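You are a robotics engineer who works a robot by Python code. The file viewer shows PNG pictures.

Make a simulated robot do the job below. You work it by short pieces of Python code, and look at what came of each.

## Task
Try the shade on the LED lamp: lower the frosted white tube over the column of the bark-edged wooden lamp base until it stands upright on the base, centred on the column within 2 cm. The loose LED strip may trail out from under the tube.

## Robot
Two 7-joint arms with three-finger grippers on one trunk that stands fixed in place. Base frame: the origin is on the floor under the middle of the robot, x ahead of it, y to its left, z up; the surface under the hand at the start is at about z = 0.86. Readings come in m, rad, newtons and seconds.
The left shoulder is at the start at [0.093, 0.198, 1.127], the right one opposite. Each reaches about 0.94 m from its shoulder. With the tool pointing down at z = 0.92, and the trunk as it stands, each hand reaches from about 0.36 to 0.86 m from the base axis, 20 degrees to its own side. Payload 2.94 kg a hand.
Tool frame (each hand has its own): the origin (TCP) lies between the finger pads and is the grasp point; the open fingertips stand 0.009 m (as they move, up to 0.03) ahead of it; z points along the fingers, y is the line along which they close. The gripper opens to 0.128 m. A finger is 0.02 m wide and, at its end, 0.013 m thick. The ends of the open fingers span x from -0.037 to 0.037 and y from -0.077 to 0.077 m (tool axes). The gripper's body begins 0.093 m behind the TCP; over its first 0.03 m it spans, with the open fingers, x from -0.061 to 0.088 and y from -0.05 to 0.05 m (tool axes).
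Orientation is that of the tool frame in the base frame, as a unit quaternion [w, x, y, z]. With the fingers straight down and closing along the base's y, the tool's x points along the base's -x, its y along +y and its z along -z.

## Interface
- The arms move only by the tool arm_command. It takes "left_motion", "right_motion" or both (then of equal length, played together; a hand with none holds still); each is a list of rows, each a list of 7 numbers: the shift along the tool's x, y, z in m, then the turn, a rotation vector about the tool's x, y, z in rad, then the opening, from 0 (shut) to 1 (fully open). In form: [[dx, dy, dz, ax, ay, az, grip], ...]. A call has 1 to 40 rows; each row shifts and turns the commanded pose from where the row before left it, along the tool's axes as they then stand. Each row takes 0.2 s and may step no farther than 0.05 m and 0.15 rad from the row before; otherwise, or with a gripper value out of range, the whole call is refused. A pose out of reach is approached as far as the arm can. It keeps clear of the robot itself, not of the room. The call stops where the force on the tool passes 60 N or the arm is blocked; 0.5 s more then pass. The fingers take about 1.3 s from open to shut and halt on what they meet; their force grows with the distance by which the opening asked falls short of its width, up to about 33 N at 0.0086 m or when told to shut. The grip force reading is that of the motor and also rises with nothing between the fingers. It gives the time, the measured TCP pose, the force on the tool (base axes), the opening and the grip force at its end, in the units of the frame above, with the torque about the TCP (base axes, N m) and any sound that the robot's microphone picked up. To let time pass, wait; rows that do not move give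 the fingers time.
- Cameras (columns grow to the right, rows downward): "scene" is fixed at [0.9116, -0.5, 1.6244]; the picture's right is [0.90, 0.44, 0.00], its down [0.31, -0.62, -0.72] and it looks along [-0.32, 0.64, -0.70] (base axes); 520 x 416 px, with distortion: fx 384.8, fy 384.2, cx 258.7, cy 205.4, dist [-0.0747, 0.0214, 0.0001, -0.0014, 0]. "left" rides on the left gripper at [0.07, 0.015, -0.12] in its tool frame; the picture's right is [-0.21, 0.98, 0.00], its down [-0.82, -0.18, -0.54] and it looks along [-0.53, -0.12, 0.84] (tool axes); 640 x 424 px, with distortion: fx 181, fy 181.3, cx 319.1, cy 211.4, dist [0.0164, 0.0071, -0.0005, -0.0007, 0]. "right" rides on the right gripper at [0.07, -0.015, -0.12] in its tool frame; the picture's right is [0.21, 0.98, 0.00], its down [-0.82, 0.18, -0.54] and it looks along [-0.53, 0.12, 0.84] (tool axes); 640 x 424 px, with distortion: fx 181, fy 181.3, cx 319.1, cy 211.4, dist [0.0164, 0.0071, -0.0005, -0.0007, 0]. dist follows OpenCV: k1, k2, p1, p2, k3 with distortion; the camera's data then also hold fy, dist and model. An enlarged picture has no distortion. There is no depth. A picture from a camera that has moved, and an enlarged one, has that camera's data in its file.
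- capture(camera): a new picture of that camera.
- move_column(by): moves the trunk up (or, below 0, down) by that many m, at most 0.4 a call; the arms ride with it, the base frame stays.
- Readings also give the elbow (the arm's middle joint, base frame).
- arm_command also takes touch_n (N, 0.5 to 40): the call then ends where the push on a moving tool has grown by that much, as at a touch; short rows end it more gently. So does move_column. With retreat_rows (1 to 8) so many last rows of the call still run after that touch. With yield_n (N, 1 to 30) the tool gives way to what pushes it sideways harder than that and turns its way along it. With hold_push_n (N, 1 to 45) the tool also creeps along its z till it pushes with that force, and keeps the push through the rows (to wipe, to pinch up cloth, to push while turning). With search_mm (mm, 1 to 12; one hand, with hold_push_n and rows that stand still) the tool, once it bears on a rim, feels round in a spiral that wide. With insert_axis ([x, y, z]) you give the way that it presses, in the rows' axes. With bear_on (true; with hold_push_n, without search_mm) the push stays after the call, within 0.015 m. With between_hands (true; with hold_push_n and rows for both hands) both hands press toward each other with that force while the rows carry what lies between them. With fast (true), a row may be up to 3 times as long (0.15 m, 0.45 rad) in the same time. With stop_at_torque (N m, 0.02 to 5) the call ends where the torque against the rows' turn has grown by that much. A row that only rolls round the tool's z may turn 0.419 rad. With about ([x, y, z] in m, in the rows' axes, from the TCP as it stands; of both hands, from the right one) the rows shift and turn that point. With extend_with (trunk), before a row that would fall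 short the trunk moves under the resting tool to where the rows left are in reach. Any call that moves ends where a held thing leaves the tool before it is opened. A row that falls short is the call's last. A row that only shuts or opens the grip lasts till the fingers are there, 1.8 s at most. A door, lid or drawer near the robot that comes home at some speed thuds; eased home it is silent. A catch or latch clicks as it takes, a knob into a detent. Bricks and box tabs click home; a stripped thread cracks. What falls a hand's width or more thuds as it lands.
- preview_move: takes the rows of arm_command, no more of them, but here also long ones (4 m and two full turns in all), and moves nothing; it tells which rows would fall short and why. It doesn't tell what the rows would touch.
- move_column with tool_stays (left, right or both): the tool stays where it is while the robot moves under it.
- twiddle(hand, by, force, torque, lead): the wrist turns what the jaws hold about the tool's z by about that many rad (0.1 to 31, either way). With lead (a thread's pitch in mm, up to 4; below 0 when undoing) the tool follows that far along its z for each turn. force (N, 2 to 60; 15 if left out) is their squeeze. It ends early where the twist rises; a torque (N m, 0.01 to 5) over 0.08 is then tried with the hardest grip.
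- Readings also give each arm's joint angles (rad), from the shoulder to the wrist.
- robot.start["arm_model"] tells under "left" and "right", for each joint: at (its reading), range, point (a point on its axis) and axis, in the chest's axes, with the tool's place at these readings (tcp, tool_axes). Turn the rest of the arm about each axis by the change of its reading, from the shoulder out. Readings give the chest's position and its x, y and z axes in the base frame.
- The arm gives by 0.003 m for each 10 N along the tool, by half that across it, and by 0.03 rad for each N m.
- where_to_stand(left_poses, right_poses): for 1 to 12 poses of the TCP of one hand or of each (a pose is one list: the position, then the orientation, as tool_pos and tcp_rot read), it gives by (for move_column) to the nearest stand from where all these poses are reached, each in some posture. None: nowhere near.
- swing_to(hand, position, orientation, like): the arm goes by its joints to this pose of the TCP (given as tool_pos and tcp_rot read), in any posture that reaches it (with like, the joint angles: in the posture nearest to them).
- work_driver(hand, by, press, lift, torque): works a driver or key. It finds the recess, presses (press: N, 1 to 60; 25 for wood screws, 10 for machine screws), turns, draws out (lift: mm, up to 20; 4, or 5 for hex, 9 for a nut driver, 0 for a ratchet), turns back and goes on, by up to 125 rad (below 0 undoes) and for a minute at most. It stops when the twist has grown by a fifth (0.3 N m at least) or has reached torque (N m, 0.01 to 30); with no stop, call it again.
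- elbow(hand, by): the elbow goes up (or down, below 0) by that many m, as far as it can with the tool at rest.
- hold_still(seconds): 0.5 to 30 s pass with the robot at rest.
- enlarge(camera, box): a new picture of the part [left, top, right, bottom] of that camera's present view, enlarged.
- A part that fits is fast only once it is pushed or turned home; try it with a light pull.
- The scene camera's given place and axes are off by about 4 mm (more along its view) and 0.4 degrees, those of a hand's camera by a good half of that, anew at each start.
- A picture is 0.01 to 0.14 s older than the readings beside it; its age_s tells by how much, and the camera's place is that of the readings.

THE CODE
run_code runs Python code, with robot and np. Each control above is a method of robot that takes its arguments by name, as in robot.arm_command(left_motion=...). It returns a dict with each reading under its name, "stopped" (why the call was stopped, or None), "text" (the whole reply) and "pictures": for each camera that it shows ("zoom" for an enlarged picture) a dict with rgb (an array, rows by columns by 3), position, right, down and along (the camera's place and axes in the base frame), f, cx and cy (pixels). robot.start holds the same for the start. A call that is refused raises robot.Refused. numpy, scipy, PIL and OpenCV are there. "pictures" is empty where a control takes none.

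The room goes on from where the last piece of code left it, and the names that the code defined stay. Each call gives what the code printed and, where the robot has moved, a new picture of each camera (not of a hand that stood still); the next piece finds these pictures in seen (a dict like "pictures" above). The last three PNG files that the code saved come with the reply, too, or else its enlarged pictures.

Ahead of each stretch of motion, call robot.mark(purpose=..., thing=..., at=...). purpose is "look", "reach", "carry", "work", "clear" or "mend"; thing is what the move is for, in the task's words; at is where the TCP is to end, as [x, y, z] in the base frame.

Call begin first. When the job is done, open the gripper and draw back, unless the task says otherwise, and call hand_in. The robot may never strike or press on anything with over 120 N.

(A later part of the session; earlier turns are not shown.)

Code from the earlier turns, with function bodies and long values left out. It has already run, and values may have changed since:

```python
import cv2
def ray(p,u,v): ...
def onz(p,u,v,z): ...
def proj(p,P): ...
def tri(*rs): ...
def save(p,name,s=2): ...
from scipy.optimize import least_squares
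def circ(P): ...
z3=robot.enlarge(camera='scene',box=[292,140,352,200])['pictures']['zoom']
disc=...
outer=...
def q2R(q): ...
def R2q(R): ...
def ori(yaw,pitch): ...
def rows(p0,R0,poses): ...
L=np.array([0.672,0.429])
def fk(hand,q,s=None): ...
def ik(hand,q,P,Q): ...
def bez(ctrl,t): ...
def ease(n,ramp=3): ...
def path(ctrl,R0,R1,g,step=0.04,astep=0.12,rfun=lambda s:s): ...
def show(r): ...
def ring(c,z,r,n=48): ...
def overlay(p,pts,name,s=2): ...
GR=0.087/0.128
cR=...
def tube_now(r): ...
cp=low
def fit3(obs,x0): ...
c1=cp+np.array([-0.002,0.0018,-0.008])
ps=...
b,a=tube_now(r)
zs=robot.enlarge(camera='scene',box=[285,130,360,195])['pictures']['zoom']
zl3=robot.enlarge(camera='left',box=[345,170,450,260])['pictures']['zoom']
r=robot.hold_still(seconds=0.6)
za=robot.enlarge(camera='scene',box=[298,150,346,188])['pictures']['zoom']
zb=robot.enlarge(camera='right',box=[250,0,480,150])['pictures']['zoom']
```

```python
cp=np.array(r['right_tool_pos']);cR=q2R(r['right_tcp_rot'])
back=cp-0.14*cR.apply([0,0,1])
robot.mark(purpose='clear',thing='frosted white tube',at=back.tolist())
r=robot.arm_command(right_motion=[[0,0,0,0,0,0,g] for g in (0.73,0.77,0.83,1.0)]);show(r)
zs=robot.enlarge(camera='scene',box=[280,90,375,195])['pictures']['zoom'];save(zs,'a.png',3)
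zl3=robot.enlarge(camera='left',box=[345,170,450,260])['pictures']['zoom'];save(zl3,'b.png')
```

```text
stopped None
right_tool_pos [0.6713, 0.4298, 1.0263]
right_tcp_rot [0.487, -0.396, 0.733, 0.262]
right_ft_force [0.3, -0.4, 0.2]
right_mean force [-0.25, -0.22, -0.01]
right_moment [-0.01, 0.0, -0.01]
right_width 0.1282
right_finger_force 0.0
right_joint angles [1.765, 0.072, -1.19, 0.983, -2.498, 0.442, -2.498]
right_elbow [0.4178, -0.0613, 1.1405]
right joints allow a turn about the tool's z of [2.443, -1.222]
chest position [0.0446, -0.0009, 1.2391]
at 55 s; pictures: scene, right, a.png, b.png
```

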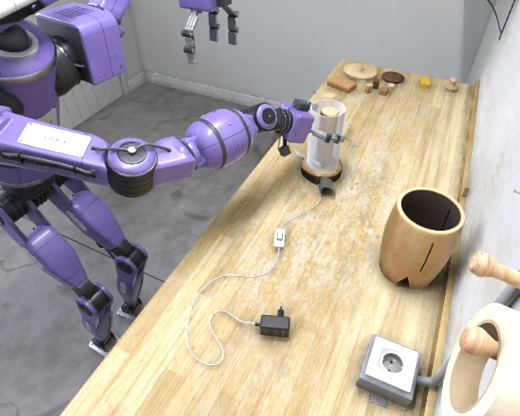

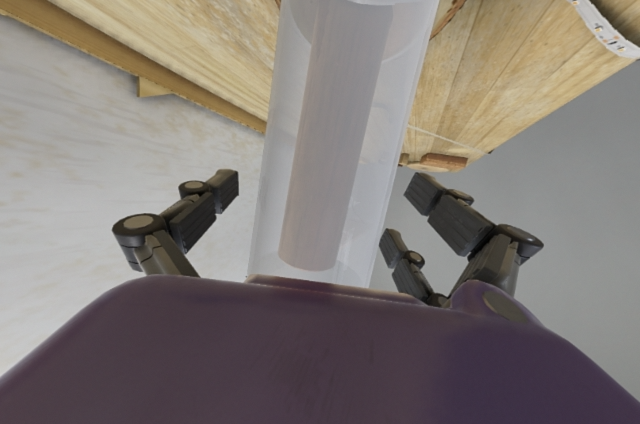

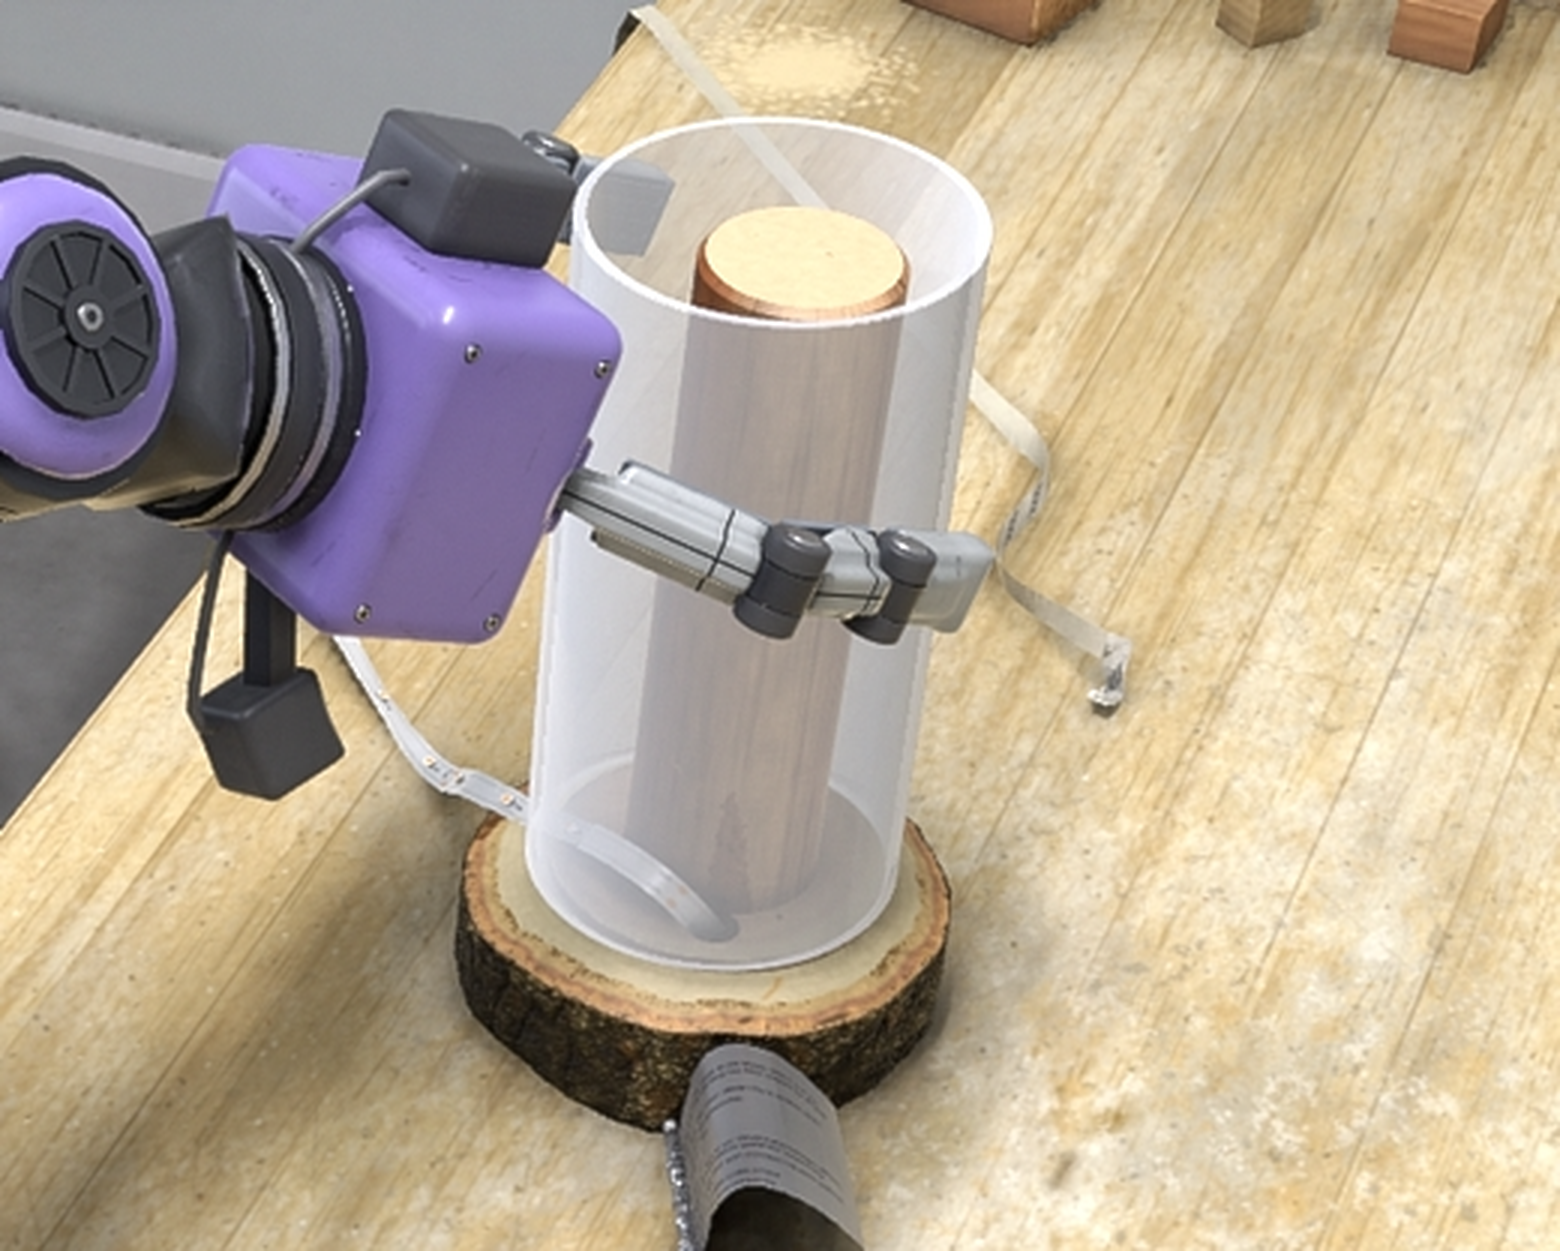

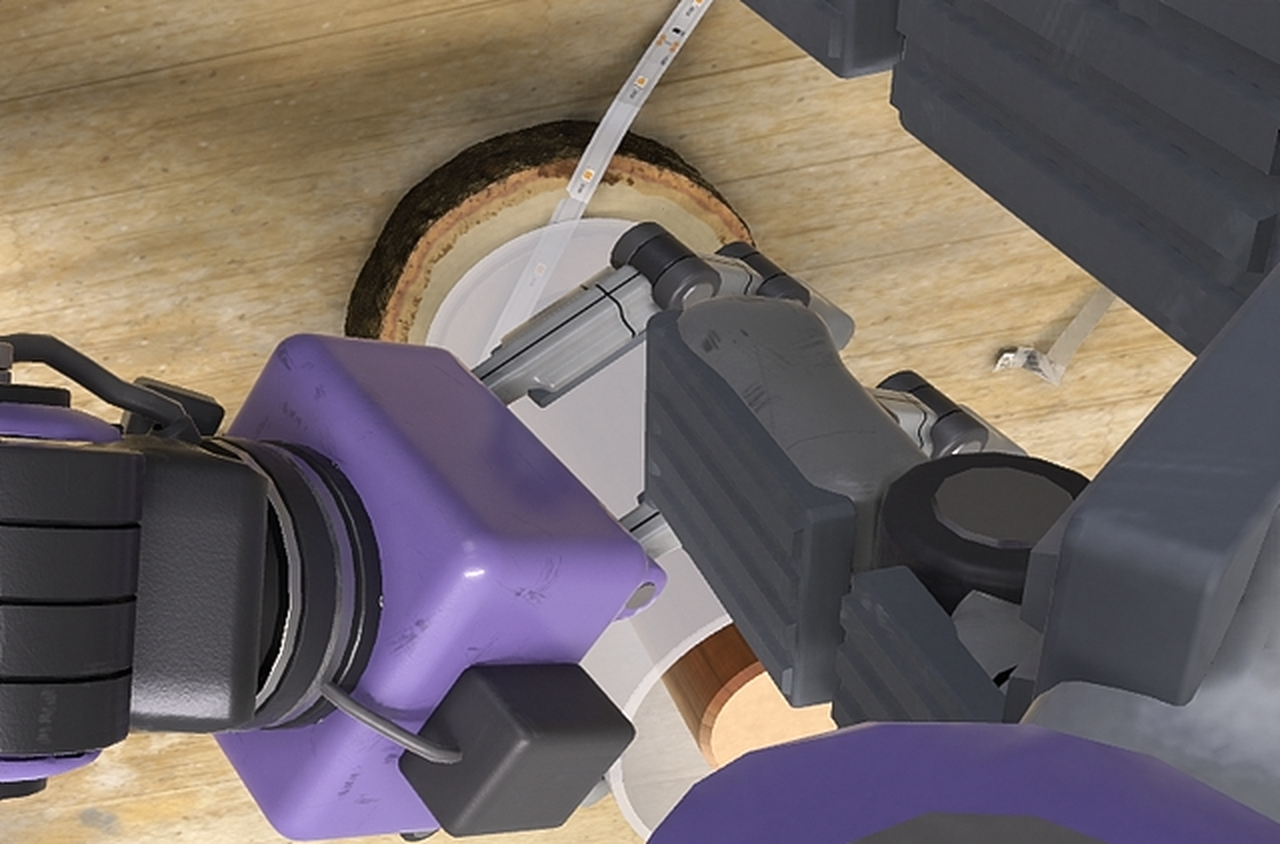

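```python
back=cp-0.16*cR.apply([0,0,1])
m=rows(cp,cR,path([cp,back],cR,cR,1,step=0.025))
pv=robot.preview_move(right_motion=m)['text'];print(pv)
if pv.startswith('every'):
    robot.mark(purpose='clear',thing='frosted white tube',at=back.tolist())
    r=robot.arm_command(right_motion=m);show(r)
    zs=robot.enlarge(camera='scene',box=[280,90,375,195])['pictures']['zoom'];save(zs,'a.png',2)
    zl3=robot.enlarge(camera='left',box=[345,170,450,260])['pictures']['zoom'];save(zl3,'b.png')
    zr3=robot.enlarge(camera='right',box=[180,0,480,220])['pictures']['zoom'];save(zr3,'c.png')
```

```text
every row is in reach
stopped None
right_tool_pos [0.5901, 0.3083, 1.0897]
right_tcp_rot [0.486, -0.397, 0.733, 0.263]
right_ft_force [-0.5, 0.3, 0.9]
right_moment [0.02, -0.05, -0.01]
right_width 0.1282
right_finger_force 0.0
right_joint angles [1.632, 0.45, -1.094, 1.749, -2.639, 0.806, -2.309]
right_elbow [0.4393, -0.2059, 1.13]
right joints allow a turn about the tool's z of [6.283, -1.396]
chest position [0.0447, -0.0007, 1.2391]
at 61 s; pictures: scene, right, a.png, b.png, c.png
```

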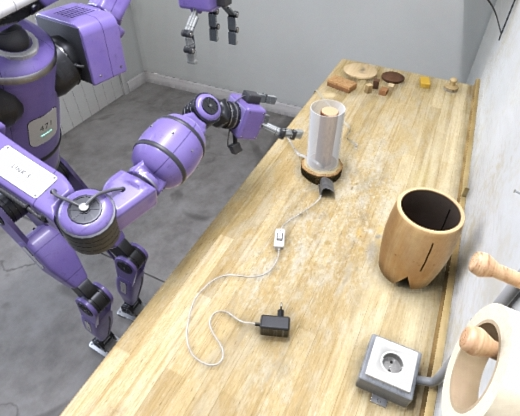

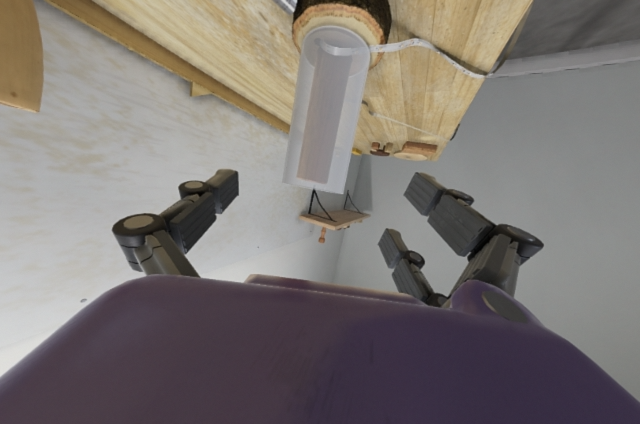

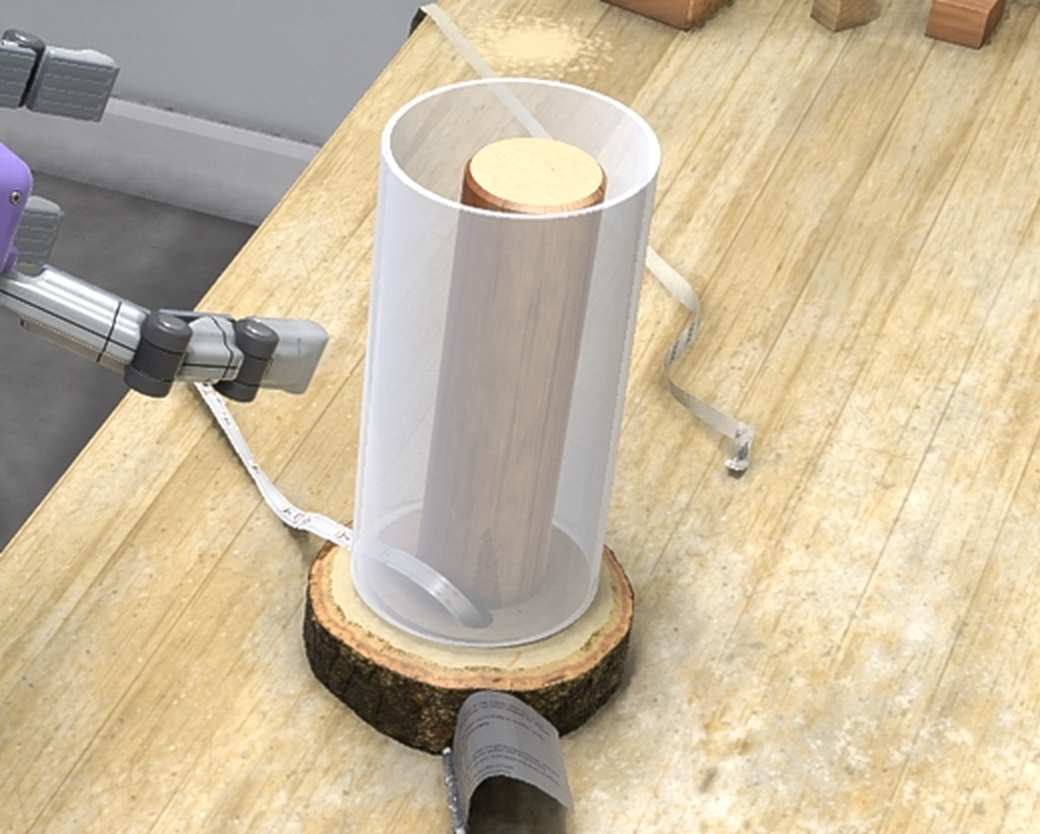

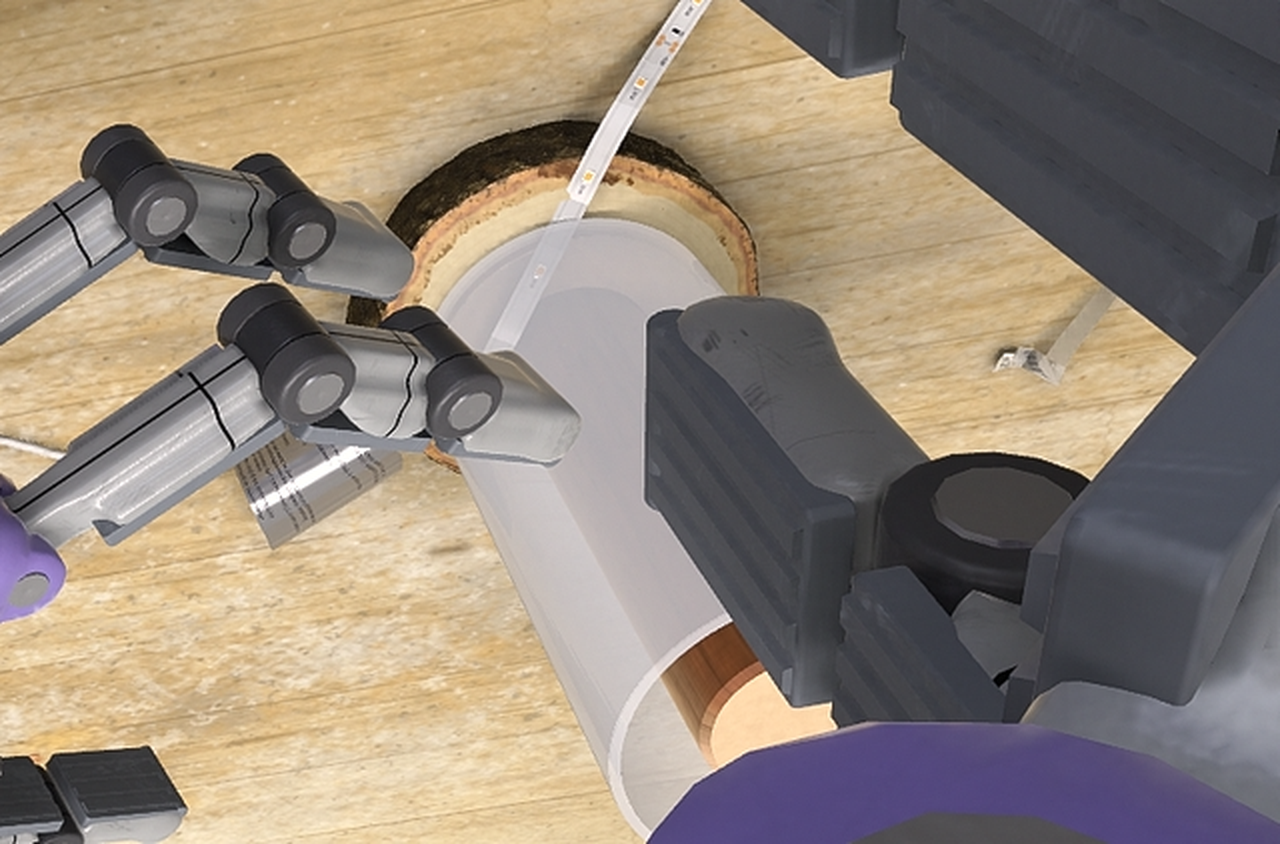

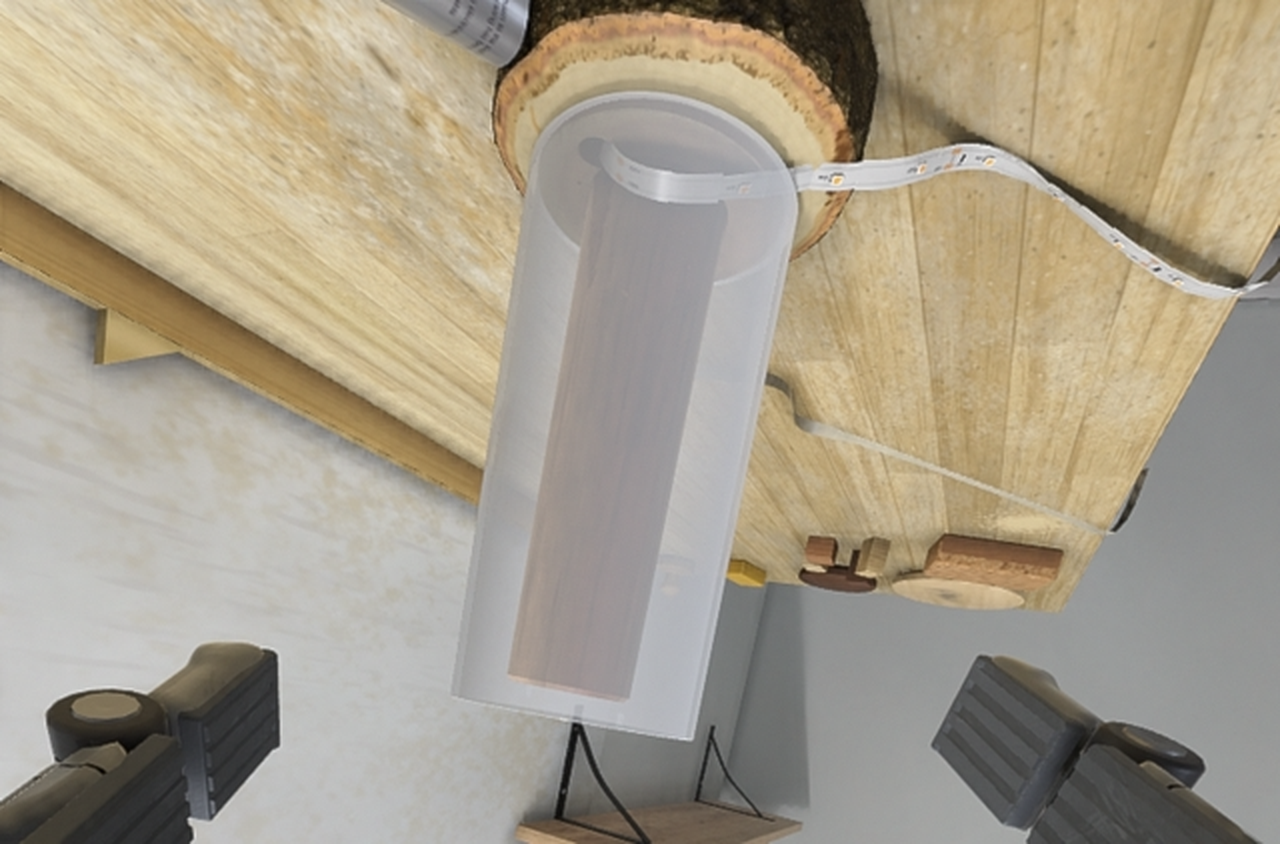

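```python
print('tube top',fit3([(zs,[(382,140),(400,108),(450,85),(515,77),(580,86),(635,113),(661,155),(640,193),(590,213),(530,218),(460,208),(405,180)]),(zl3,[(608,765),(620,715),(650,670),(690,636),(720,618),(620,810)])],[*L,1.085,0.048]))
print('tube foot',fit3([(zs,[(351,575),(370,612),(420,638),(490,647),(550,637),(590,607)]),(zl3,[(445,297),(480,260),(520,235),(590,217),(640,223),(690,250)]),(zr3,[(537,140),(575,103),(640,90),(710,103),(770,145),(797,200)])],[*L,0.9,0.048]))
print('col top',fit3([(zs,[(469,170),(490,146),(535,138),(580,149),(601,176),(580,200),(535,206),(490,195)]),(zl3,[(711,740),(720,708),(745,680),(762,669),(716,765)])],[*L,1.08,0.023]))
zs2=robot.enlarge(camera='scene',box=[280,90,375,195])['pictures']['zoom']
print(np.abs(cv2.GaussianBlur(zs2['rgb'],(5,5),0).astype(int)-cv2.GaussianBlur(zs['rgb'],(5,5),0)).max())
```

```text
tube top ([0.6667, 0.4288, 1.0876, 0.0487], np.float64(0.0015))
tube foot ([0.6715, 0.429, 0.9033, 0.0477], np.float64(0.0024))
col top ([0.6724, 0.4309, 1.0777, 0.0234], np.float64(0.0011))
92
at 63 s; pictures: 087_zoom.png
```

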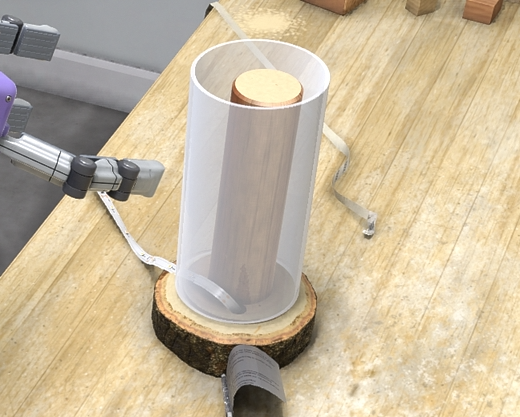

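```python
zs3=robot.enlarge(camera='scene',box=[280,90,375,195])['pictures']['zoom']
d=lambda a,b:np.clip(3*np.abs(cv2.GaussianBlur(a['rgb'],(5,5),0).astype(int)-cv2.GaussianBlur(b['rgb'],(5,5),0)),0,255).astype(np.uint8)
save(np.hstack([d(zs,zs2),d(zs2,zs3),zs3['rgb']]),'a.png',1)
```

```text
at 65 s; pictures: a.png
```

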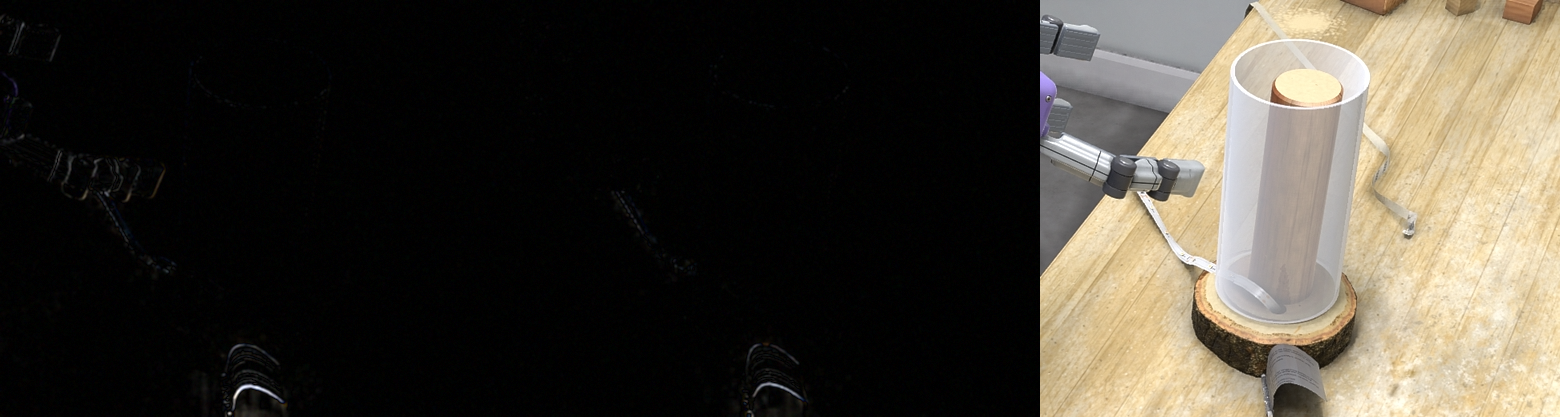

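Request:
hand_in()

```text
Handed in.
```

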